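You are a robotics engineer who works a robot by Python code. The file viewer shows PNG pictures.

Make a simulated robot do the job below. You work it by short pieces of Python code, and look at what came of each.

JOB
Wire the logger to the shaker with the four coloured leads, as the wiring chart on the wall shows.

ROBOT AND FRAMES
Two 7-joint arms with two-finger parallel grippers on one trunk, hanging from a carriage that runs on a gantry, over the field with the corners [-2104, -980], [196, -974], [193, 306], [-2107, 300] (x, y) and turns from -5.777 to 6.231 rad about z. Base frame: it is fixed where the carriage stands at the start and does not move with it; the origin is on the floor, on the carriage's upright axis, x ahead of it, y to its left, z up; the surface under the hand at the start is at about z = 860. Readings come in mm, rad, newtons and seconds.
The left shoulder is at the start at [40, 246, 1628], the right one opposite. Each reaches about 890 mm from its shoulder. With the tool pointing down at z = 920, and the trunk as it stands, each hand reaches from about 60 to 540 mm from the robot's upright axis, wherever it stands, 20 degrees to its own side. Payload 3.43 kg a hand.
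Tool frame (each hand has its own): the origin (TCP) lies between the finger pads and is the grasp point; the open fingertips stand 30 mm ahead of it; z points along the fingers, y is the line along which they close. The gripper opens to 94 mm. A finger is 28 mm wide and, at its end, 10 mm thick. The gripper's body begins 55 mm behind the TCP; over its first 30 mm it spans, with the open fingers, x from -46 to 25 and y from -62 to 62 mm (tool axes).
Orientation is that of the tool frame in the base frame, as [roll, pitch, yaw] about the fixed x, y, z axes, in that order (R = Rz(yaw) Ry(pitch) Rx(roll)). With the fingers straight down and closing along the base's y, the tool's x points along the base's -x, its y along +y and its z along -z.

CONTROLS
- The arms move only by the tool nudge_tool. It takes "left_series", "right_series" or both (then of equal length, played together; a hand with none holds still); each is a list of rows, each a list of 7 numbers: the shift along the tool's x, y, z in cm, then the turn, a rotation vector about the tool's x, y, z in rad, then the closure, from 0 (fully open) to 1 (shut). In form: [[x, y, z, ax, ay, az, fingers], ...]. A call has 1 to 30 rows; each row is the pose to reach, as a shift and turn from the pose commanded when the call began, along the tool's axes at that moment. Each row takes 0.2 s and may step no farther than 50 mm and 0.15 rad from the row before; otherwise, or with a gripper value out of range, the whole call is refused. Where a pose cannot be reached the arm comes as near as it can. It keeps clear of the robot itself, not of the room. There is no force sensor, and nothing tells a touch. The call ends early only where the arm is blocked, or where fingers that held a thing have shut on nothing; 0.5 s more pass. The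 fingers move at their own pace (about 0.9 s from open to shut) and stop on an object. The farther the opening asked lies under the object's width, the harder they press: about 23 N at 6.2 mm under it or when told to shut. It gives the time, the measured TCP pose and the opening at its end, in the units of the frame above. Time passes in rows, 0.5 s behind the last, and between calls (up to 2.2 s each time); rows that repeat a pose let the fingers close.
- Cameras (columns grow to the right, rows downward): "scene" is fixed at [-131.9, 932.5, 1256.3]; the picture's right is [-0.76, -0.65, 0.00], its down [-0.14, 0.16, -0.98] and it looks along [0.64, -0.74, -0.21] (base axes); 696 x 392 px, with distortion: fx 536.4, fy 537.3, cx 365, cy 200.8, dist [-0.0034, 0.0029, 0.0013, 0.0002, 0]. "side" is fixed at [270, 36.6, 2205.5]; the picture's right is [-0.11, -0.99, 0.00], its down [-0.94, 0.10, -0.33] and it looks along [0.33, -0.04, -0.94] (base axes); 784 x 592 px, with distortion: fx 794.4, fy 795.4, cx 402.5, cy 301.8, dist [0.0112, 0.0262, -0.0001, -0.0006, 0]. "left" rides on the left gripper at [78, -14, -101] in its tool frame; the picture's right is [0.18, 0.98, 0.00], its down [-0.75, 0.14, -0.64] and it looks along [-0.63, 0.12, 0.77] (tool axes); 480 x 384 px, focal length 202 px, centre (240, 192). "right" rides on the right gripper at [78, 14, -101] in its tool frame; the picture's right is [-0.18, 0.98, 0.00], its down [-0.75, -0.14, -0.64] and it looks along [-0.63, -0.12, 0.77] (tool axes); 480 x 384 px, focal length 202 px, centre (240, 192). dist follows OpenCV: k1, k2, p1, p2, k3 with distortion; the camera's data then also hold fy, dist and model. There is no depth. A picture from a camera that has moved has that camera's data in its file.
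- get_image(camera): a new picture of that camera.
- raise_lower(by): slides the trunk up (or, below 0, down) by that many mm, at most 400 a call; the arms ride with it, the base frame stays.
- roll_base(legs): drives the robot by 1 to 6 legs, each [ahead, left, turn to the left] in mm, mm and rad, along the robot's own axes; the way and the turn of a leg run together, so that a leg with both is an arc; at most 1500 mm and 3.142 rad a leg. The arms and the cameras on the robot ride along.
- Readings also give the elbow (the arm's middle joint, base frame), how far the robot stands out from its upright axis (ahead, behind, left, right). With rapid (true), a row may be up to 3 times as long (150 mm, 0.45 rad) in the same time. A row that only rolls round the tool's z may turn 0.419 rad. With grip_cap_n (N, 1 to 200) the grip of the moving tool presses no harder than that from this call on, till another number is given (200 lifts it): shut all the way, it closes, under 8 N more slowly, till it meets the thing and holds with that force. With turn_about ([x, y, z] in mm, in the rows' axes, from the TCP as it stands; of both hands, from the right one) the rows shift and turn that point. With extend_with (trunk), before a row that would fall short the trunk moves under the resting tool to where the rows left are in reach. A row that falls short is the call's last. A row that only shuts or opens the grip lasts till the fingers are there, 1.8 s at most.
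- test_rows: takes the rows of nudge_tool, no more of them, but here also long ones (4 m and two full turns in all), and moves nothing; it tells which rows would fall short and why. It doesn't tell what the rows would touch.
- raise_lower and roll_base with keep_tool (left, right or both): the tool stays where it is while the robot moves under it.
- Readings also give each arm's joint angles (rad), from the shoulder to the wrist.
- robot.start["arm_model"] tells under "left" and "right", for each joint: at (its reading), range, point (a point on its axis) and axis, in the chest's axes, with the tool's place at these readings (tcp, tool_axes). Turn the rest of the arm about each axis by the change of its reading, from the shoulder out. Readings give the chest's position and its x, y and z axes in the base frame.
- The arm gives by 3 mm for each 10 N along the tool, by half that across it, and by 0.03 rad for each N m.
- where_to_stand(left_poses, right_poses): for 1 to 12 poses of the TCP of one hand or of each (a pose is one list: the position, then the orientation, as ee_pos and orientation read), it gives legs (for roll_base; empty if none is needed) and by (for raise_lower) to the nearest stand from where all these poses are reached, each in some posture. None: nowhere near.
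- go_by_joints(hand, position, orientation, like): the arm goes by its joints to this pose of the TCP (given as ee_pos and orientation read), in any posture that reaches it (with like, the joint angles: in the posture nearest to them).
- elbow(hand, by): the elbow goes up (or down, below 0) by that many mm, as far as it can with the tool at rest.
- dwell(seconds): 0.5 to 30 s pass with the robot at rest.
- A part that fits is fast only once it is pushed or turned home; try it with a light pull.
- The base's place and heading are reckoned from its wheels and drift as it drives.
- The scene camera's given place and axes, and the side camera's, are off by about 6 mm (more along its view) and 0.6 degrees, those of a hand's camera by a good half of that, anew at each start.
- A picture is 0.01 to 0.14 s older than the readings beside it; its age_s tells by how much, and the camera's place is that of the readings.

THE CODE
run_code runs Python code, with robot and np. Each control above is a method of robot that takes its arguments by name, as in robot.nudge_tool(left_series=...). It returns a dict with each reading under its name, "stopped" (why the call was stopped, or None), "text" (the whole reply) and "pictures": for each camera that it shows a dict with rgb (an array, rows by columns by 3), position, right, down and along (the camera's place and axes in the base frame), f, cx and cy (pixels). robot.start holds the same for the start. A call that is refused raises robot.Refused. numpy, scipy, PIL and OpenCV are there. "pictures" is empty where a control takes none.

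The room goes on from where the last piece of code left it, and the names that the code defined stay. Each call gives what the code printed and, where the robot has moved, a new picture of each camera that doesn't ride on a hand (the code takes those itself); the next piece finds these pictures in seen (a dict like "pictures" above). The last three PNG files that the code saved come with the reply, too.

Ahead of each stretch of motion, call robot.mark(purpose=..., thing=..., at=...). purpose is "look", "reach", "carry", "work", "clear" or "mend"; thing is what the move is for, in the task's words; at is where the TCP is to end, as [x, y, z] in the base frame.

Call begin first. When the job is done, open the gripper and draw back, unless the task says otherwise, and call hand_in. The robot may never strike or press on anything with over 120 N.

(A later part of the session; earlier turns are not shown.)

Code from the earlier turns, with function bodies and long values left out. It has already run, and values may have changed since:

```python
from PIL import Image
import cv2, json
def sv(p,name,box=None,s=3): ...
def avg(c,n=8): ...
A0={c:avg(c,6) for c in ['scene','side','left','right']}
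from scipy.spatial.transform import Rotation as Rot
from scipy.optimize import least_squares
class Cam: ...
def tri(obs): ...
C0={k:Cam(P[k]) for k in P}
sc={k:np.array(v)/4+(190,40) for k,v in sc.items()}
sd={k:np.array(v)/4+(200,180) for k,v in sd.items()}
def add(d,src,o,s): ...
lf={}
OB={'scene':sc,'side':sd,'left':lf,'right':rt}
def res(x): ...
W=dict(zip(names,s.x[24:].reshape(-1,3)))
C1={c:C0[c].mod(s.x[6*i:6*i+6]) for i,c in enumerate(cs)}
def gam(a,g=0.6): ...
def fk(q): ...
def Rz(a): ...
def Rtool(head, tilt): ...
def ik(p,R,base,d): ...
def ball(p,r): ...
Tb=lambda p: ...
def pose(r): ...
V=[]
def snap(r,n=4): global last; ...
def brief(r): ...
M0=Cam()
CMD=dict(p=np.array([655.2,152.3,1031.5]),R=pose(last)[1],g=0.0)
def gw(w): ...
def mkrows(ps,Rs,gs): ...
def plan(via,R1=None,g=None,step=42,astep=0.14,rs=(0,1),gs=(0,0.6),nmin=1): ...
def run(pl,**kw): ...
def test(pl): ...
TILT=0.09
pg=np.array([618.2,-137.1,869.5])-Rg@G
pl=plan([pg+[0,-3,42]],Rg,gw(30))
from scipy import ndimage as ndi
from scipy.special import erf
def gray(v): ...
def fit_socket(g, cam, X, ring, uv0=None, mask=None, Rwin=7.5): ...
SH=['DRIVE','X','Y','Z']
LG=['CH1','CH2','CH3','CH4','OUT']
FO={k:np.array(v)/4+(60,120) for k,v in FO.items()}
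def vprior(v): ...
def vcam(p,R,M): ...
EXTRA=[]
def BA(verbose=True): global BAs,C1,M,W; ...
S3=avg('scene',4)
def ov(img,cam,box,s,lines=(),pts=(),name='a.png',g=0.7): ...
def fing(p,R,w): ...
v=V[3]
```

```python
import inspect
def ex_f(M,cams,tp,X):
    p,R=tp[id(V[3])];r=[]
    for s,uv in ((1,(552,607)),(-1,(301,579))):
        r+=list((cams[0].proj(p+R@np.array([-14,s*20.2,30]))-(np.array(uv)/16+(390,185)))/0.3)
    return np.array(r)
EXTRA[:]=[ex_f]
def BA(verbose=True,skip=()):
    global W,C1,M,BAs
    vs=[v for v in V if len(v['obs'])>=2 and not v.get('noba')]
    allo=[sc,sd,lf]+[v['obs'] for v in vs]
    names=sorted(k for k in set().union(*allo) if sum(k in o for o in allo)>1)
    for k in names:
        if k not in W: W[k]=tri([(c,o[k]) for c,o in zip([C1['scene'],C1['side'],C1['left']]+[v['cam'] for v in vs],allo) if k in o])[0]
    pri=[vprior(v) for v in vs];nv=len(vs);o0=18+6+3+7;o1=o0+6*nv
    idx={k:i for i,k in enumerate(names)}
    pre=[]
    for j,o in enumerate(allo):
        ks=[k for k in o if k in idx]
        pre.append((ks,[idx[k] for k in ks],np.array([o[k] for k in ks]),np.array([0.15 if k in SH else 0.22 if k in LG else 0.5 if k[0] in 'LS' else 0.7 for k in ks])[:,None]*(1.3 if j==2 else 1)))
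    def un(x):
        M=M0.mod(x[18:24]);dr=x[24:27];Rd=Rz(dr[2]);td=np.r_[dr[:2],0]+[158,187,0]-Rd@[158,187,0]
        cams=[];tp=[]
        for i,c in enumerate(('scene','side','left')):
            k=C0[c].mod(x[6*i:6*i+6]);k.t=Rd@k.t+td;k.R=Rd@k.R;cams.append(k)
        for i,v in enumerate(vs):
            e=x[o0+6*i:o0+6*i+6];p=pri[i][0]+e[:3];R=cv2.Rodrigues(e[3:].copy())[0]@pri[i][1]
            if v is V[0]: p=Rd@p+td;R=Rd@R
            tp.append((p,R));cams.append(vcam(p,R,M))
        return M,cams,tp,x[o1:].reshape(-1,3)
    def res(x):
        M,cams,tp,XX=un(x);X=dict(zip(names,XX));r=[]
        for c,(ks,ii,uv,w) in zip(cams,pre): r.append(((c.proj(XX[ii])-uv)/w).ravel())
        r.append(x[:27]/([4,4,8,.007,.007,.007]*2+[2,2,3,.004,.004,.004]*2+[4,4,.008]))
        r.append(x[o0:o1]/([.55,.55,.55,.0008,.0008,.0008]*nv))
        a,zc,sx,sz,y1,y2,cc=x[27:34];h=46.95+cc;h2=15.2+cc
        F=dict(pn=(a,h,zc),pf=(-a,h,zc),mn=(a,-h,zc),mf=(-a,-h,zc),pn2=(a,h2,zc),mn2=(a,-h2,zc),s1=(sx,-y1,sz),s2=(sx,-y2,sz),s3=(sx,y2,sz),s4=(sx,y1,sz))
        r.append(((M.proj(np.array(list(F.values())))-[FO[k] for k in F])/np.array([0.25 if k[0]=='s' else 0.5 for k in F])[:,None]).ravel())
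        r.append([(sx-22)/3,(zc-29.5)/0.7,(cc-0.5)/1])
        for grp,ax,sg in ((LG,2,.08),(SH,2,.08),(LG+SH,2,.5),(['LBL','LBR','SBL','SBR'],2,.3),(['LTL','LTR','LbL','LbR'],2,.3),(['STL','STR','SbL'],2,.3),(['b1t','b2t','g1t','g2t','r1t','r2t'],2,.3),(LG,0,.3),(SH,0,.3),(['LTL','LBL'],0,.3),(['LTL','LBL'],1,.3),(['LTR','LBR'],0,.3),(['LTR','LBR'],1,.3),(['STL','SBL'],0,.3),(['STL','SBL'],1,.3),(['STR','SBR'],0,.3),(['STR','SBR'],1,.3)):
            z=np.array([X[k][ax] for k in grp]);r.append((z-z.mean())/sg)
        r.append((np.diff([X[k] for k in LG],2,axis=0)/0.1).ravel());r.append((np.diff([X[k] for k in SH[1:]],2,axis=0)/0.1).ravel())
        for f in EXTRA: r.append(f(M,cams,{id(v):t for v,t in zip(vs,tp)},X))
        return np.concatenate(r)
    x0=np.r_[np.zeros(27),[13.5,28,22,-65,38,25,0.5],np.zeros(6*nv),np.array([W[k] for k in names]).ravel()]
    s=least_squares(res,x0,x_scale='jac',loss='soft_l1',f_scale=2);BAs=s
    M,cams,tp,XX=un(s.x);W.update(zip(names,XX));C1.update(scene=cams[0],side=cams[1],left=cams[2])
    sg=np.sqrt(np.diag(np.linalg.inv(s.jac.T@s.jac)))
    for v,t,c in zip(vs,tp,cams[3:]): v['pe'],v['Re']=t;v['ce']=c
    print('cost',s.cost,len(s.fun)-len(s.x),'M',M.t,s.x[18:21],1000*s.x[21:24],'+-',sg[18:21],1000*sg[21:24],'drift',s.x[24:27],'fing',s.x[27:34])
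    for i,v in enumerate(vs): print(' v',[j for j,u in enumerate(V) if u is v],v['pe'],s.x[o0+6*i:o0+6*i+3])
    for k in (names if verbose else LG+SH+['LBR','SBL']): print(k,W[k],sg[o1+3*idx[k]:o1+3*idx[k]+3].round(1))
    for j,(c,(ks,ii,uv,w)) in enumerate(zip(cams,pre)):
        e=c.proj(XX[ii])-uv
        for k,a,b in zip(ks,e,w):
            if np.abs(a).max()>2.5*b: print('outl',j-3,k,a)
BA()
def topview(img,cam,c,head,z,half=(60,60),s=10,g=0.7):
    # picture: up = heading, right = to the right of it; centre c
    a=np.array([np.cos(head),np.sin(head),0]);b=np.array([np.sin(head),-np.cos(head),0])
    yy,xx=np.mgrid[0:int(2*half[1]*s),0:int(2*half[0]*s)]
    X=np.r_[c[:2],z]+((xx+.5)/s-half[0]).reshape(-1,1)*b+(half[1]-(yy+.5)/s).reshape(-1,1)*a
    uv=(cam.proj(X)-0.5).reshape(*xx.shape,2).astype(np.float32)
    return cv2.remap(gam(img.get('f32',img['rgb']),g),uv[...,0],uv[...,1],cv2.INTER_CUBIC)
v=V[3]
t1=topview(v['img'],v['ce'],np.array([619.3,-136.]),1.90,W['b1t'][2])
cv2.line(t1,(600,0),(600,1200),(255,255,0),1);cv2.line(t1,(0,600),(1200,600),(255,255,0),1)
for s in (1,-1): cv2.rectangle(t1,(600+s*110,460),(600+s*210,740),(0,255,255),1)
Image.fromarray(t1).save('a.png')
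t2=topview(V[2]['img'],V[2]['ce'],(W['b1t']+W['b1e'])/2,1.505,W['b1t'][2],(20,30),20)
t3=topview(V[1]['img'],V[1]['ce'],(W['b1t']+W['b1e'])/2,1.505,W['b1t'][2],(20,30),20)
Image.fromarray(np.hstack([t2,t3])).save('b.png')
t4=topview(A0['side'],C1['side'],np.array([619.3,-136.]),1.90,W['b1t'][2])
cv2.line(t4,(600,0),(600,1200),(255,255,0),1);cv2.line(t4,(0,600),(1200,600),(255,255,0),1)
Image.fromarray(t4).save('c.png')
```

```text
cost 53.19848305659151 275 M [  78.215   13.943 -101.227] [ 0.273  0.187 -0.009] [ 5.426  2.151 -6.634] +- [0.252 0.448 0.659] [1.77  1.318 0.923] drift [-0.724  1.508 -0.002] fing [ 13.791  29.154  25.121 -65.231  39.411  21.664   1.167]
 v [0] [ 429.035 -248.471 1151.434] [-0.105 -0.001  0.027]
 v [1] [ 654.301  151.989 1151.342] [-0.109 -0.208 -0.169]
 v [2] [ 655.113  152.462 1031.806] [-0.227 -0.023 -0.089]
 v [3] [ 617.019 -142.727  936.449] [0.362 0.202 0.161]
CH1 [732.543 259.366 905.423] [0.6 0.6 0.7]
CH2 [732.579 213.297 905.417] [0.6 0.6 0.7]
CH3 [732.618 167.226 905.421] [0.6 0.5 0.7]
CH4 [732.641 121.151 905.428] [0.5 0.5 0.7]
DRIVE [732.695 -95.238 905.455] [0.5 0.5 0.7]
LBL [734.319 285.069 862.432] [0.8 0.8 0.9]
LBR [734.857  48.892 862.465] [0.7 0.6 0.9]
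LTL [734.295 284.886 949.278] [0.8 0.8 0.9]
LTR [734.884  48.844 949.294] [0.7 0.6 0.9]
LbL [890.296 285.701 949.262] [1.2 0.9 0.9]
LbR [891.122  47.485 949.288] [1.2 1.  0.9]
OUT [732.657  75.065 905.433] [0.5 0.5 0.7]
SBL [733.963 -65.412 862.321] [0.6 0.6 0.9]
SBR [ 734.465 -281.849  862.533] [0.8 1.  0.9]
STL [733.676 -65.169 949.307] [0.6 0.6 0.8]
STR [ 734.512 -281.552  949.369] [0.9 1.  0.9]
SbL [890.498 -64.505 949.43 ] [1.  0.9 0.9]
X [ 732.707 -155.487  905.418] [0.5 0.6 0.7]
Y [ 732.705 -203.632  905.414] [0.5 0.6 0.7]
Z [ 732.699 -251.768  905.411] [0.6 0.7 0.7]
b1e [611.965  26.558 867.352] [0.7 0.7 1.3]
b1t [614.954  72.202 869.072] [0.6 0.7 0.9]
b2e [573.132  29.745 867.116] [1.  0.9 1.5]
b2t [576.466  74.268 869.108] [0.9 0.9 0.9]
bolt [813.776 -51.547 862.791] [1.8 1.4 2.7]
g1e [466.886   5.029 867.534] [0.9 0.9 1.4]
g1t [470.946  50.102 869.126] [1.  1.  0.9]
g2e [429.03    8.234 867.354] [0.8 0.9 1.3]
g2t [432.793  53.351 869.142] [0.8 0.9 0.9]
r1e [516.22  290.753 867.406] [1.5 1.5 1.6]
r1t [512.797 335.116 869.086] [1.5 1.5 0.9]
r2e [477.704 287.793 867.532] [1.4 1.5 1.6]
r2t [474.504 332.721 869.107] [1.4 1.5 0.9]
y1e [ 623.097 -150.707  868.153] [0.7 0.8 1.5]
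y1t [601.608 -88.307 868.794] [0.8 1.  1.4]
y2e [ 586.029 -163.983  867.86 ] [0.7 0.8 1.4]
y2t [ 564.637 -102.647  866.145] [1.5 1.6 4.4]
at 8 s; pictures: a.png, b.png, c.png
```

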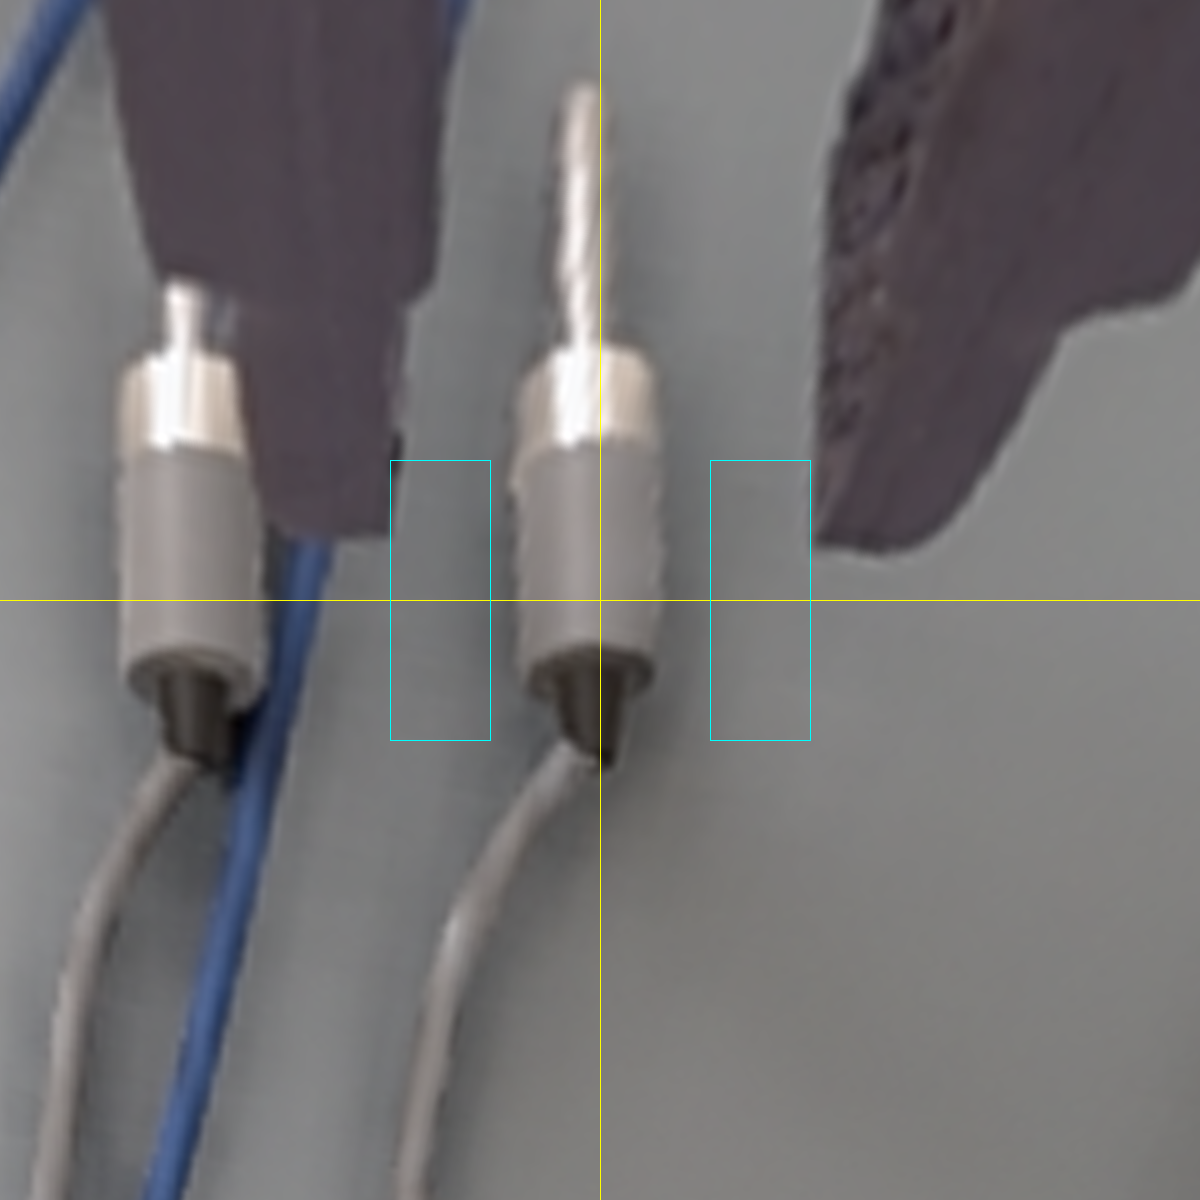

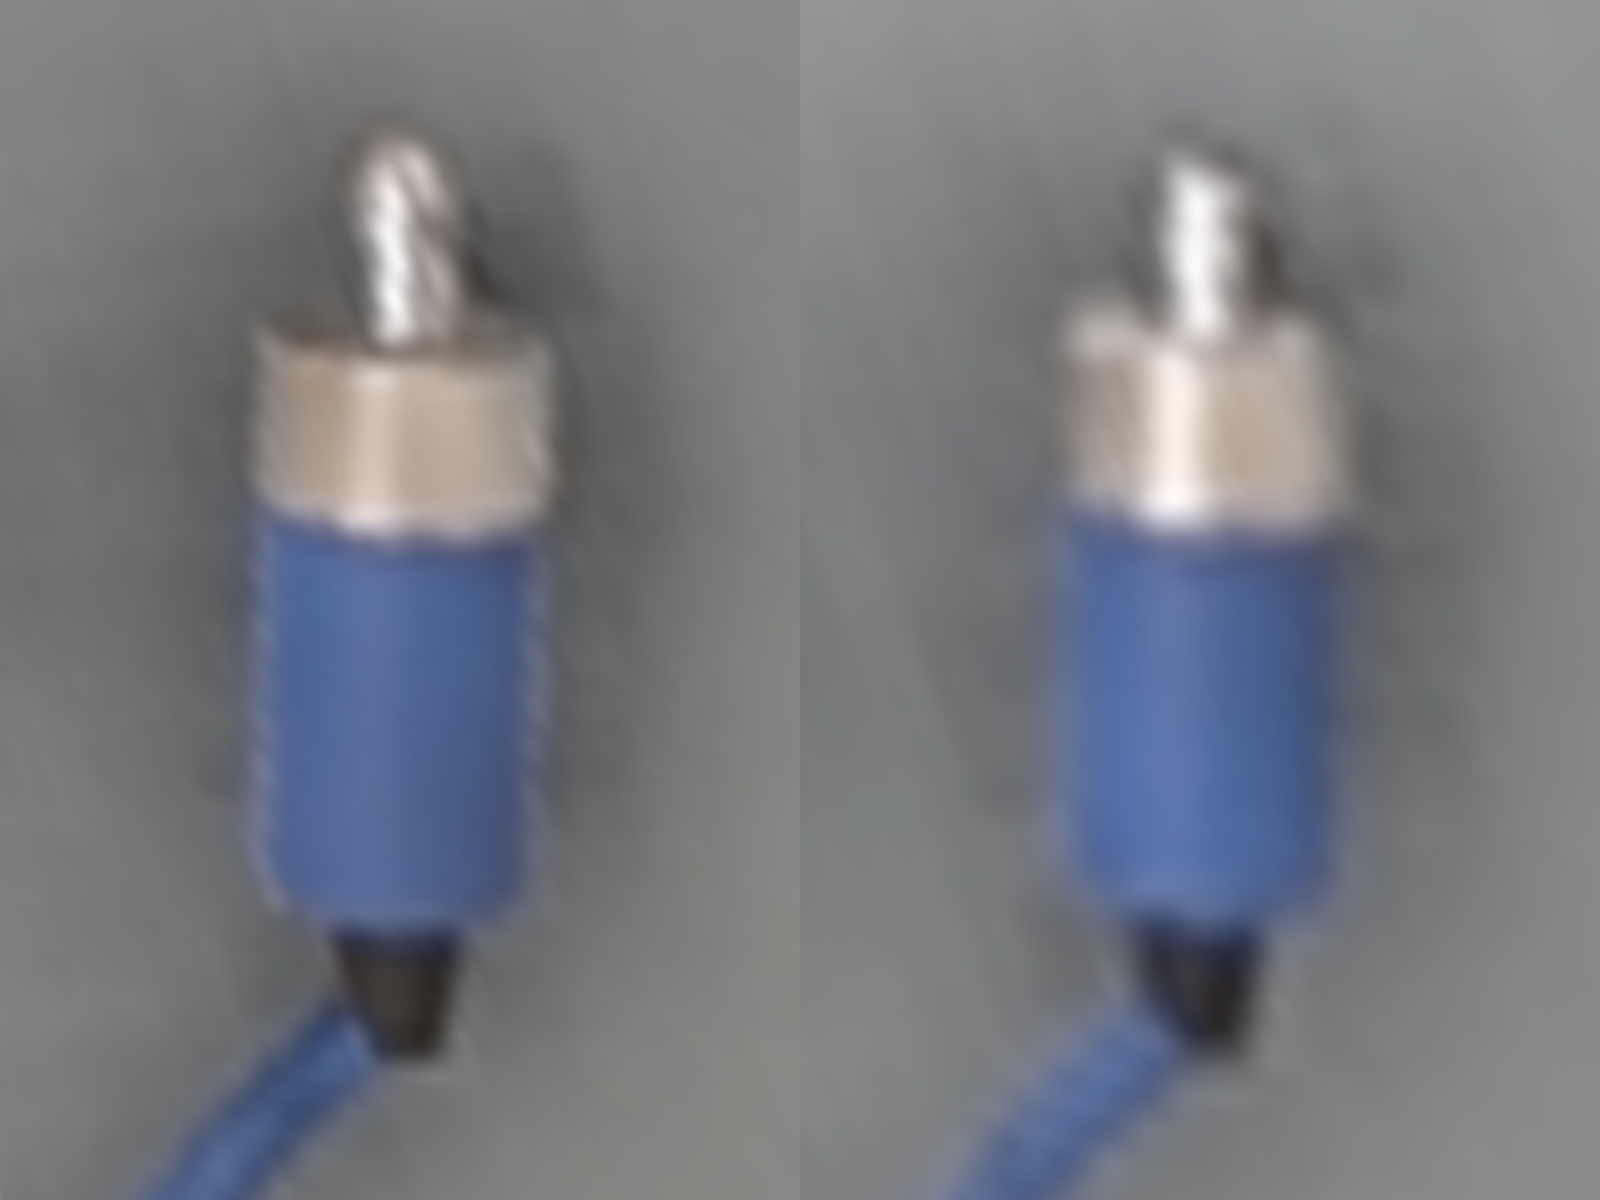

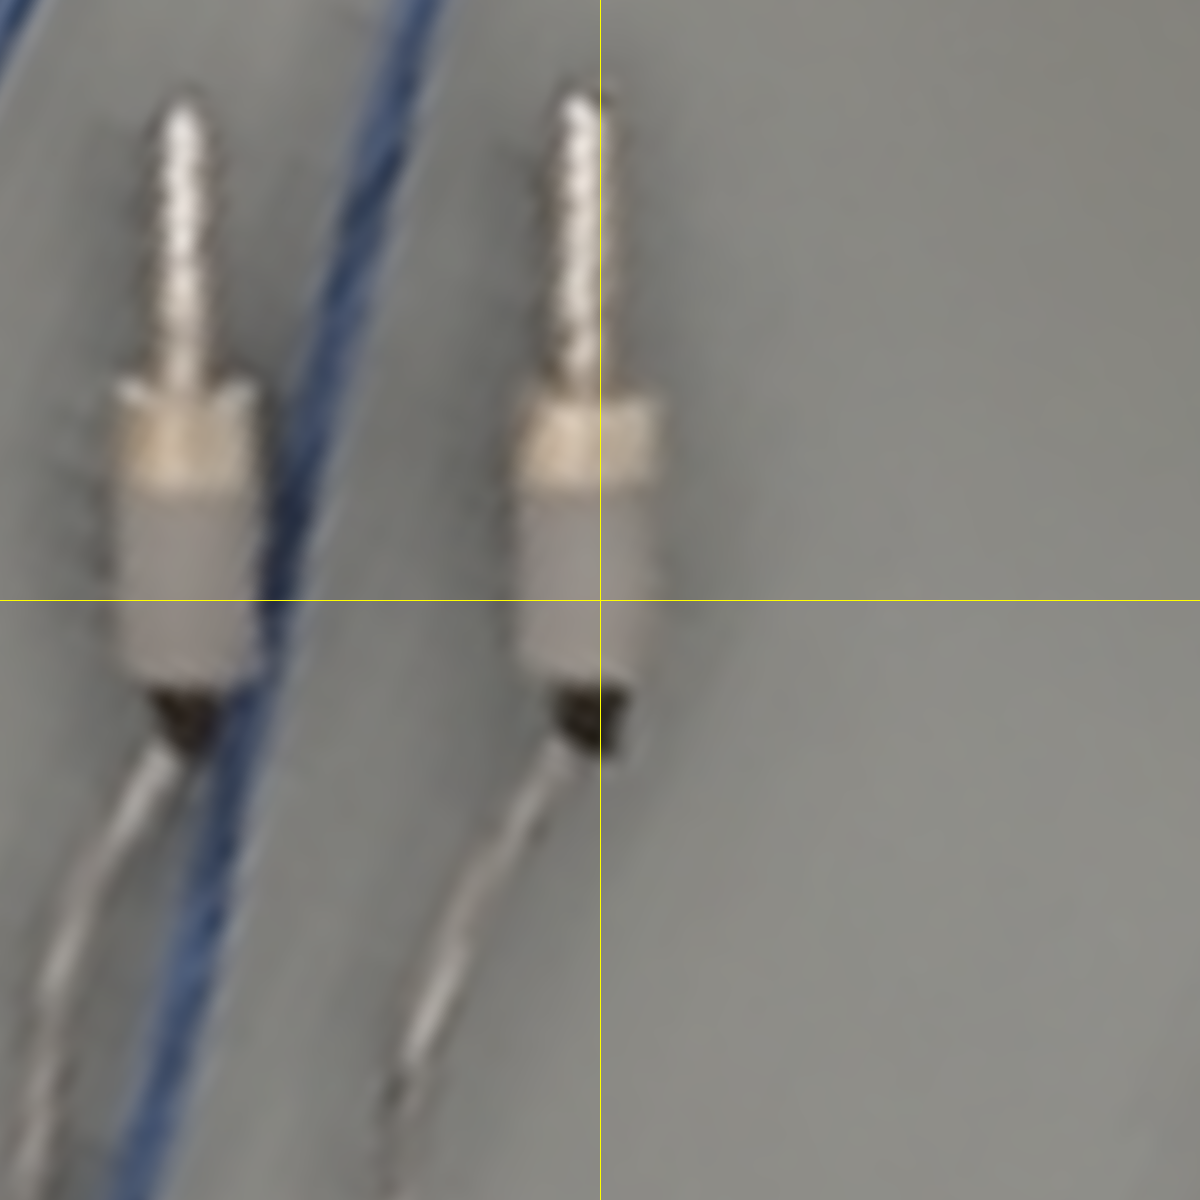

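```python
ZP=869.1; G=np.array([0,0,25.2])
def sync(v): CMD.update(p=v['pe'].copy(),R=v['Re'].copy())
def locate(v,pts=None,show=True):
    # refine the tool pose of a view from the sockets seen in it
    p0,R0=vprior(v);o=v['obs'];ks=[k for k in o if k in W]
    def f(x):
        c=vcam(p0+x[:3],Rot.from_rotvec(x[3:]).as_matrix()@R0,M)
        return np.r_[x/[.55,.55,.55,.0008,.0008,.0008],np.ravel([(c.proj(W[k])-o[k])/(0.2 if k in SH else 0.25 if k in LG else 0.7) for k in ks])]
    s=least_squares(f,np.zeros(6),x_scale='jac',loss='soft_l1',f_scale=2)
    v['pe']=p0+s.x[:3];v['Re']=Rot.from_rotvec(s.x[3:]).as_matrix()@R0;v['ce']=vcam(v['pe'],v['Re'],M)
    if show: print(' located',v['pe'],'d',s.x[:3],'vs cmd',v['pe']-v['cmd']['p'],'res',s.fun[6:].round(1))
def socks(v,ks,mask=None,Rwin=7.5):
    c=vcam(*vprior(v),M);g=gray(v)
    for k in ks:
        uv=c.proj(W[k])
        if not(8<uv[0]<472 and 8<uv[1]<376): print(k,'outside');continue
        x,e=fit_socket(g,c,W[k],k in LG,mask=mask,Rwin=Rwin)
        x,e=fit_socket(g,c,W[k],k in LG,x[:2] if np.linalg.norm(x[:2]-uv)<4 else uv,mask=mask,Rwin=Rwin)
        print(' ',k,x[:2]-uv,round(x[2],2),round(e,1))
        if np.linalg.norm(x[:2]-uv)<5: v['obs'][k]=x[:2]
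sync(V[3])
Rg=Rtool(1.913,TILT); pg=np.array([617.85,-135.45,ZP])-Rg@G
r=run(plan([pg],Rg,gw(23),step=20))
v=V[-1];socks(v,['DRIVE','X']);locate(v)
ov(v['img'],v['ce'],(0,0,360,270),4,fing(v['pe'],v['Re'],23),[W[k] for k in ('DRIVE','X','y1t','y1e')],name='a.png')
v['scene']=avg('scene',4)
ov(v['scene'],C1['scene'],(395,205,465,260),16,fing(v['pe'],v['Re'],23),name='b.png');
```

```text
t 8.9 stop None p [619.7, -139.6, 893.1] o [3.138, 0.095, -1.227] w 23.5 q [-0.061, 0.061, 0.944, 1.396, -1.021, -1.4, -1.398] chest [158.8, 186.9, 1508.7]
 view 4 rows 4 err ee [ 1.09  -2.016 -1.098] cam [-2.294 -1.009  0.546] rot mrad [3.506 5.05  1.924]
  DRIVE [ 0.835 -0.317] 3.93 3.3
X outside
 located [ 618.402 -139.153  894.192] d [ 0.309 -0.039  0.301] vs cmd [-0.208 -1.569 -0.006] res [-0.1  0.1]
at 9 s; pictures: scene, side, a.png, b.png
```

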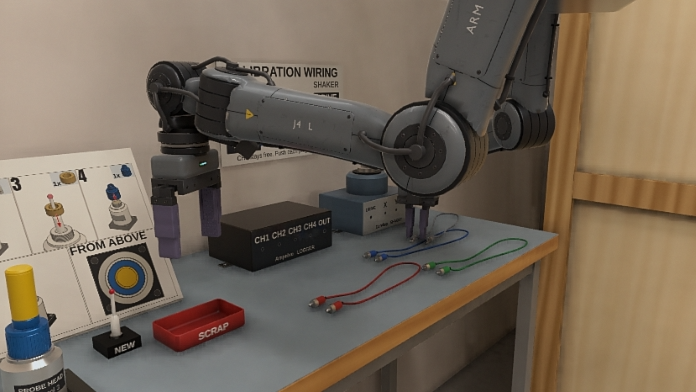

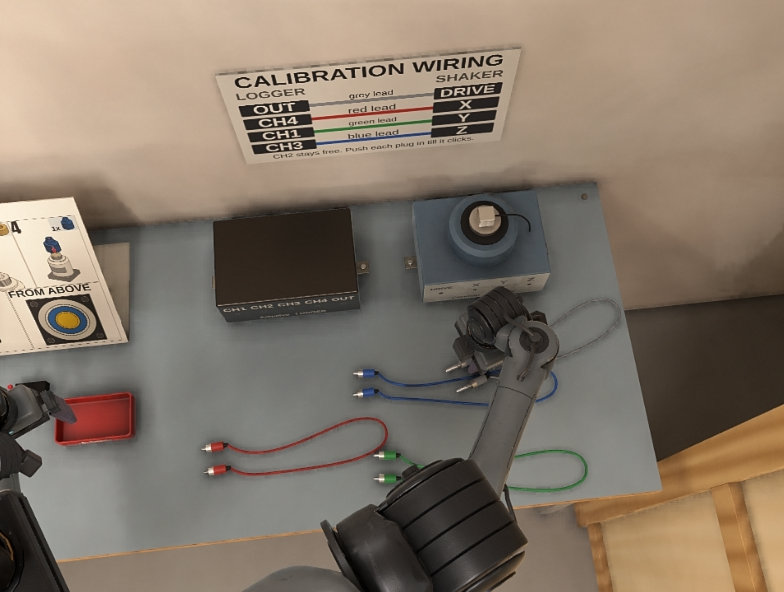

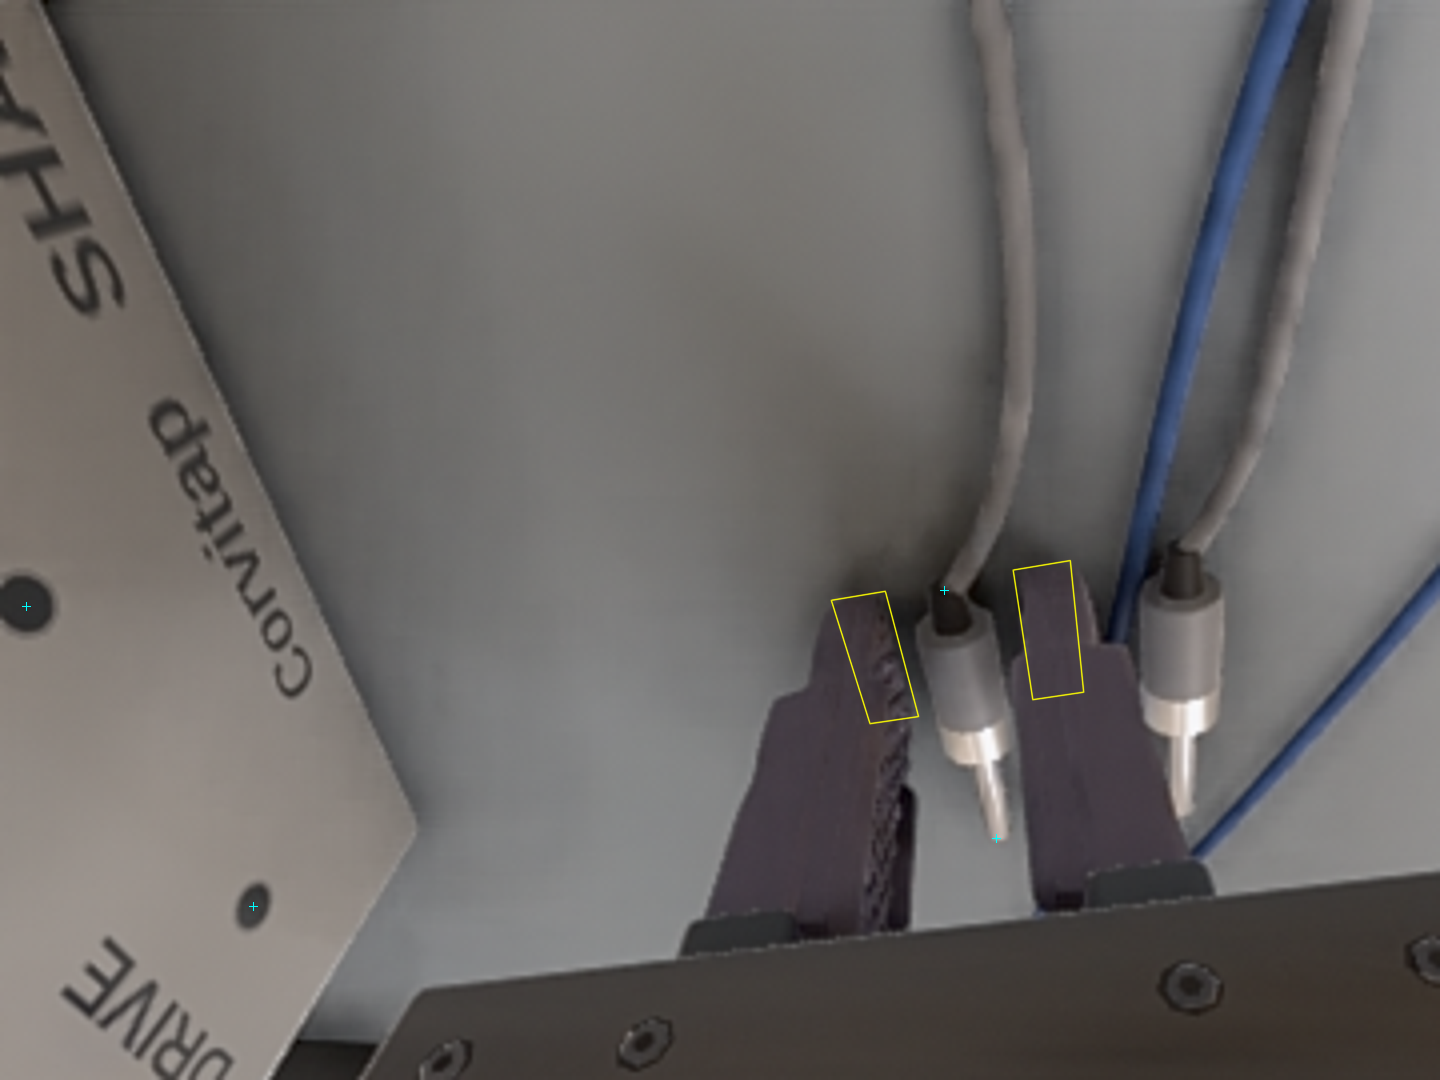

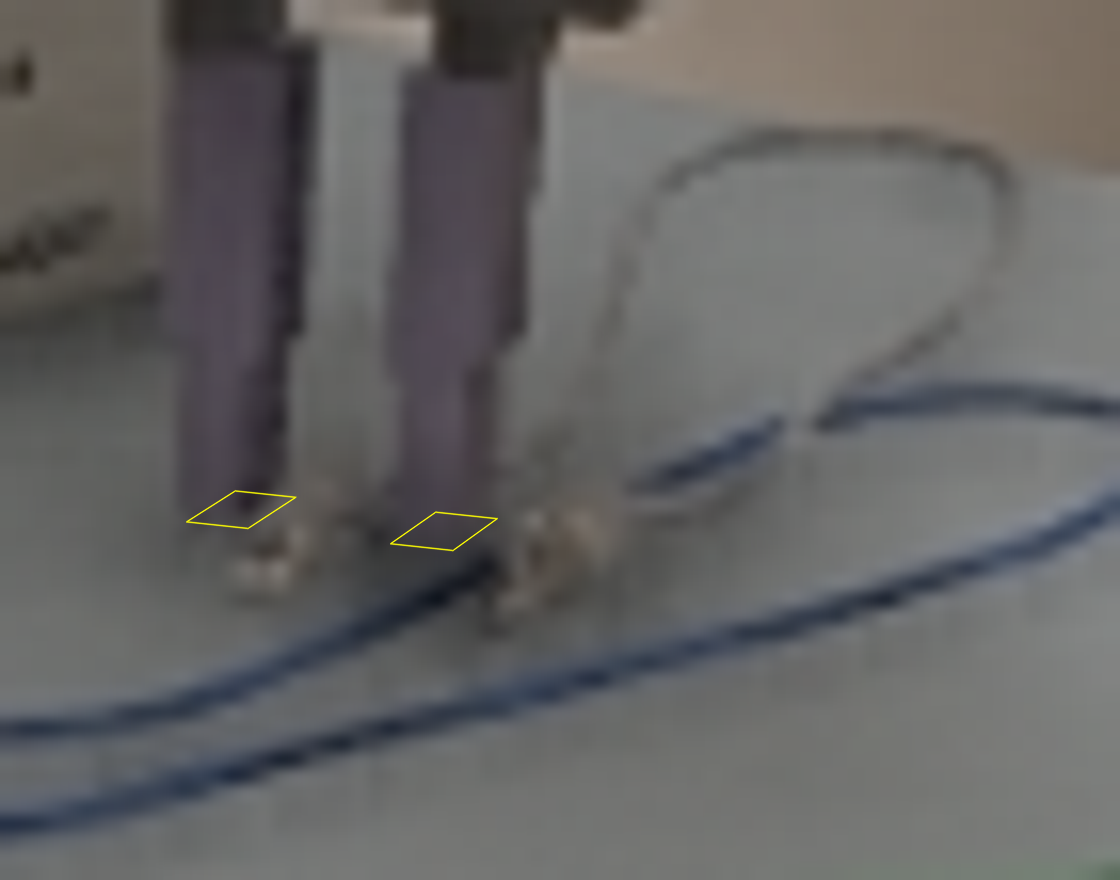

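```python
v=V[4]
x,e=fit_socket(gray(v),v['ce'],W['X'],False,(6.5,151),Rwin=5);print(x,e);v['obs']['X']=x[:2]
add(v['obs'],dict(y1t=(1000,838),y1e=(946,588),y2e=(1181,549),y2t=(1183,815),SBL=(418,828)),(0,0),4)
def shut(): return run(([CMD['p']],[CMD['R']],[1.0]))
r=shut()
v=V[-1];socks(v,['DRIVE']);x,e=fit_socket(gray(v),V[4]['ce'],W['X'],False,(6.5,151),Rwin=5);print(x,e);v['obs']['X']=x[:2];locate(v);locate(V[4])
def pair(ids,box=(205,130,275,235),s=10,name='a.png',g=0.8):
    Image.fromarray(np.hstack([ov(V[i]['img'],M,box,s,name=None,g=g) for i in ids])).save(name)
pair([4,5])
```

```text
[  5.015 150.865   3.753] 14.279302268234222
t 9.6 stop None p [619.7, -139.5, 893.0] o [3.138, 0.095, -1.227] w 13.4 q [-0.061, 0.061, 0.944, 1.396, -1.019, -1.4, -1.398] chest [158.8, 187.0, 1508.7]
 view 5 rows 1 err ee [ 1.09  -1.916 -1.198] cam [-2.294 -1.009  0.446] rot mrad [3.506 5.05  1.924]
  DRIVE [ 0.61  -0.326] 3.93 3.0
[  4.309 150.68    3.816] 11.666575440745845
 located [ 618.643 -138.097  893.509] d [ 0.55   0.966 -0.282] vs cmd [ 0.033 -0.513 -0.689] res [-2.8 -0.3  1.1  0.3]
 located [ 618.849 -138.19   893.529] d [ 0.756  0.923 -0.362] vs cmd [ 0.239 -0.606 -0.669] res [-2.3  0.3  1.1  0.2 -0.3  0.2  0.6  0.2  0.6 -0.1 -3.  -4.1 -0.7 -0.5]
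at 10 s; pictures: scene, side, a.png
```

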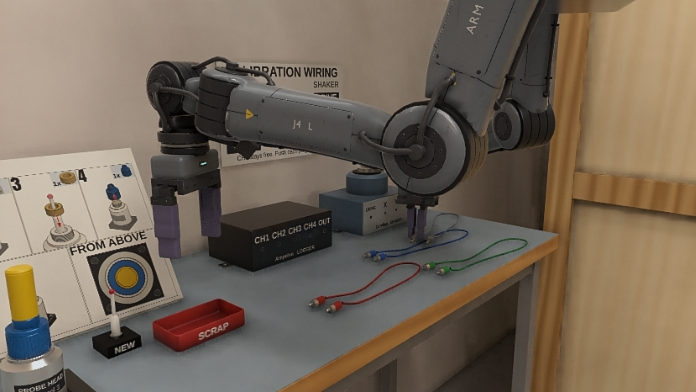

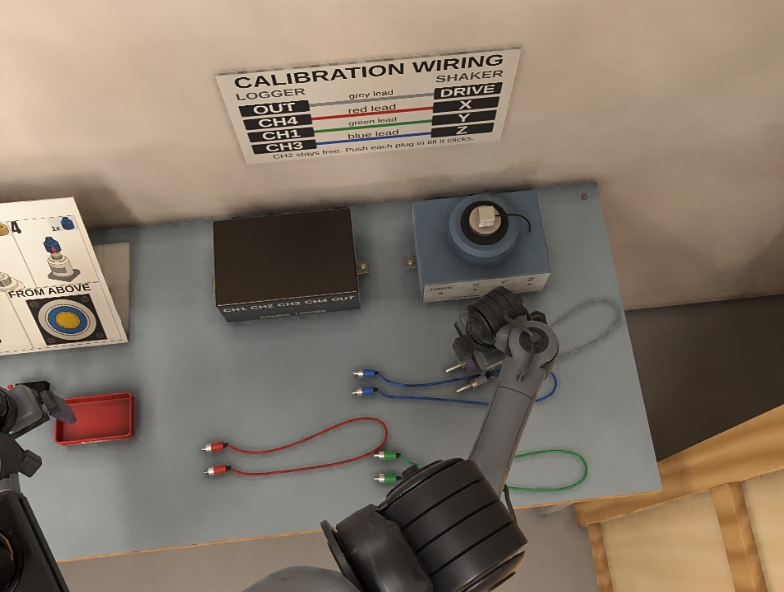

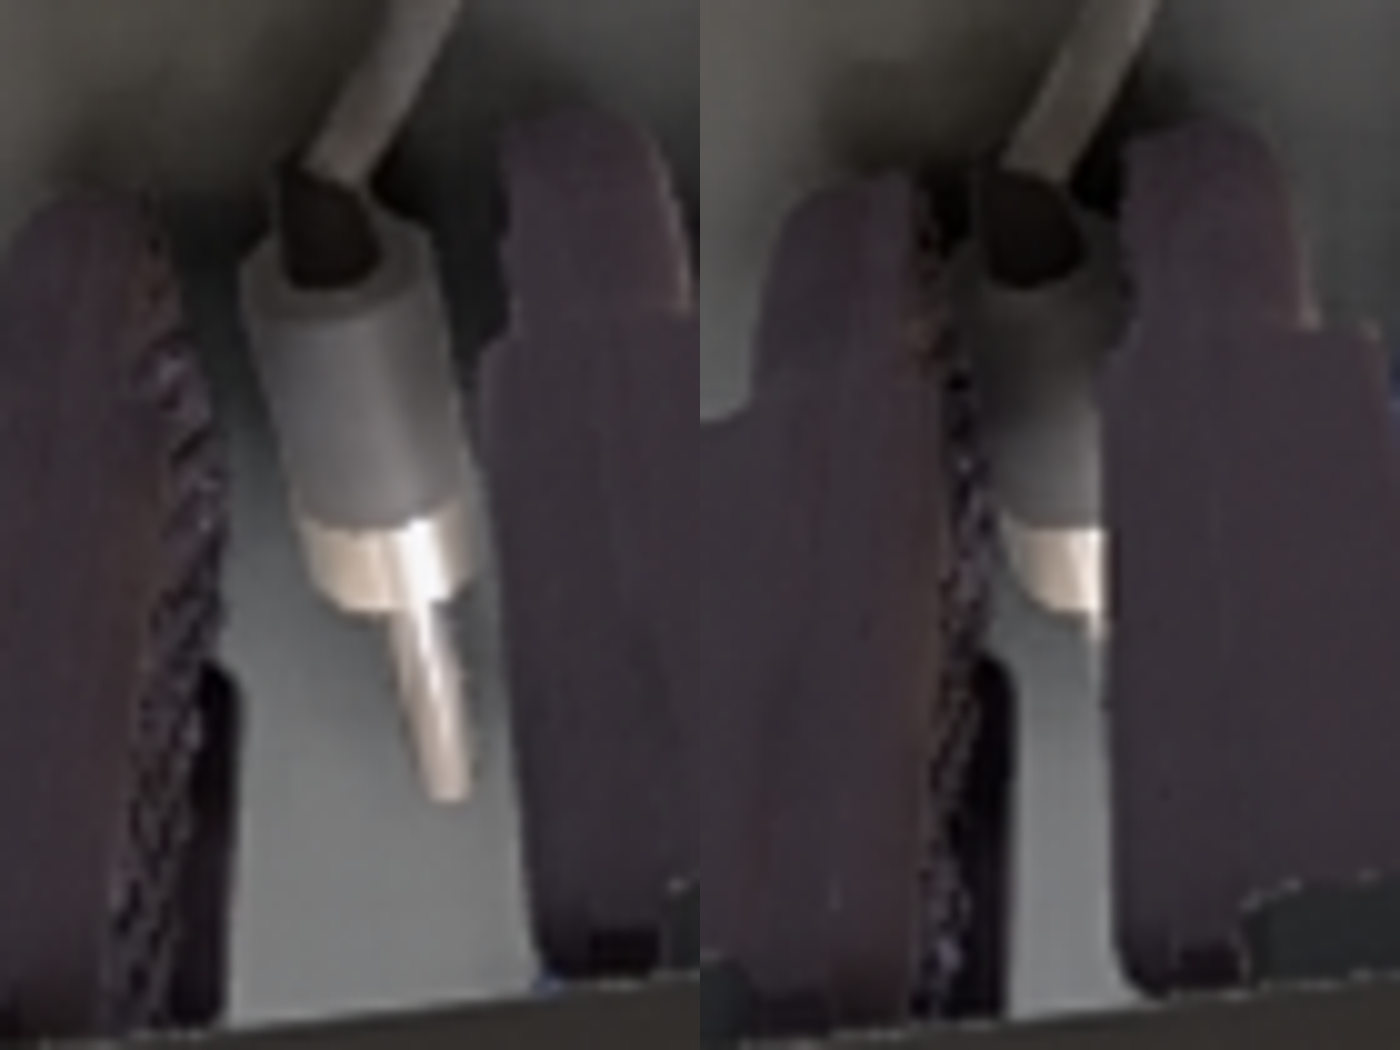

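```python
del V[4]['obs']['X'],V[5]['obs']['X'],V[4]['obs']['SBL'];locate(V[4])
v=V[5];v['pe'],v['Re'],v['ce']=V[4]['pe'],V[4]['Re'],V[4]['ce'];v['noba']=True
RP=7.15
def prof(v,H,ys=(-3.5,-2.5,-1.5),s0=-40,s1=8):
    ss=np.arange(s0,s1,0.25);up=np.cross([0,1.,0],H['d']); up*=-np.sign(up[2]);o=[]
    for y in ys:
        uv=M.proj(H['F']+ss[:,None]*H['d']+[0,y,0]+up*np.sqrt(RP**2-y*y))-0.5
        o.append([ndi.map_coordinates(v['img']['f32'][...,c],[uv[:,1],uv[:,0]],order=1) for c in range(3)])
    return ss,np.mean(o,0).T
def edges(v,H):
    ss,I=prof(v,H);g=np.gradient(ndi.gaussian_filter1d(I.min(1),2));m=(ss>-16)&(ss<-1);m2=(ss>-5)
    return ss[m][np.argmax(g[m])],ss[m2][np.argmin(g[m2])]
def held(v,pin,z=None):
    z=ZP if z is None else z
    p,R=v['pe'],v['Re'];n=R[2]   # world up in tool axes
    d=np.cross([0,1.,0],n);d/=np.linalg.norm(d);d*=-np.sign(d[0])
    g=np.array([0,0,(z-p[2])/n[2]])
    H=dict(F=g+20*d,d=d,pin=pin)
    e=edges(v,H);H['F']=H['F']+d*(e[0]+9+e[1])/2
    print('held: G z',g[2],'edges',e,'F',H['F'],'d',d,'edges now',edges(v,H));return H
H=held(V[5],30.)
def Rins(H): return Rtool(0,np.arctan2(-H['d'][2],-H['d'][0]))
def at_socket(H,k,gap):  # TCP with the collar's front `gap` mm before the socket's mouth
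    R=Rins(H);return W[k]-[gap,0,0]-R@H['F']
sync(v)
pp=at_socket(H,'DRIVE',36);print(pp)
robot.mark(purpose='carry',thing='grey lead',at=at_socket(H,'DRIVE',0).round().tolist())
pl=plan([CMD['p']+[4,5,26],pp+[-16,-7,2],pp],Rins(H),rs=(0.15,0.92),step=30);test(pl)
r=run(pl)
v=V[-1];print(edges(v,H))
sv(v['img'],'a.png',(60,60,420,280),4);pair([5,6],name='b.png')
```

```text
located [ 618.838 -138.599  893.818] d [ 0.745  0.515 -0.072] vs cmd [ 0.228 -1.015 -0.38 ] res [-0.   0.2 -0.5  0.2  0.5  0.6  0.2  0.4 -3.4 -3.9]
held: G z 24.82764547980339 edges (np.float64(-9.25), np.float64(-0.75)) F [-19.414   0.     26.655] d [-0.996  0.     0.094] edges now (np.float64(-8.75), np.float64(-0.25))
[679.864 -95.238 933.812]
every row is in reach
t 13.5 stop None p [680.9, -94.3, 933.6] o [-3.133, -0.093, -3.137] w 13.4 q [0.017, 0.038, 0.639, 1.487, -0.086, -1.613, -0.105] chest [158.8, 187.0, 1508.7]
 view 6 rows 16 err ee [ 1.036  0.938 -0.212] cam [ 0.886  1.085 -2.234] rot mrad [-8.553 -0.858  5.394]
(np.float64(-9.0), np.float64(-0.25))
at 13 s; pictures: scene, side, a.png, b.png
```

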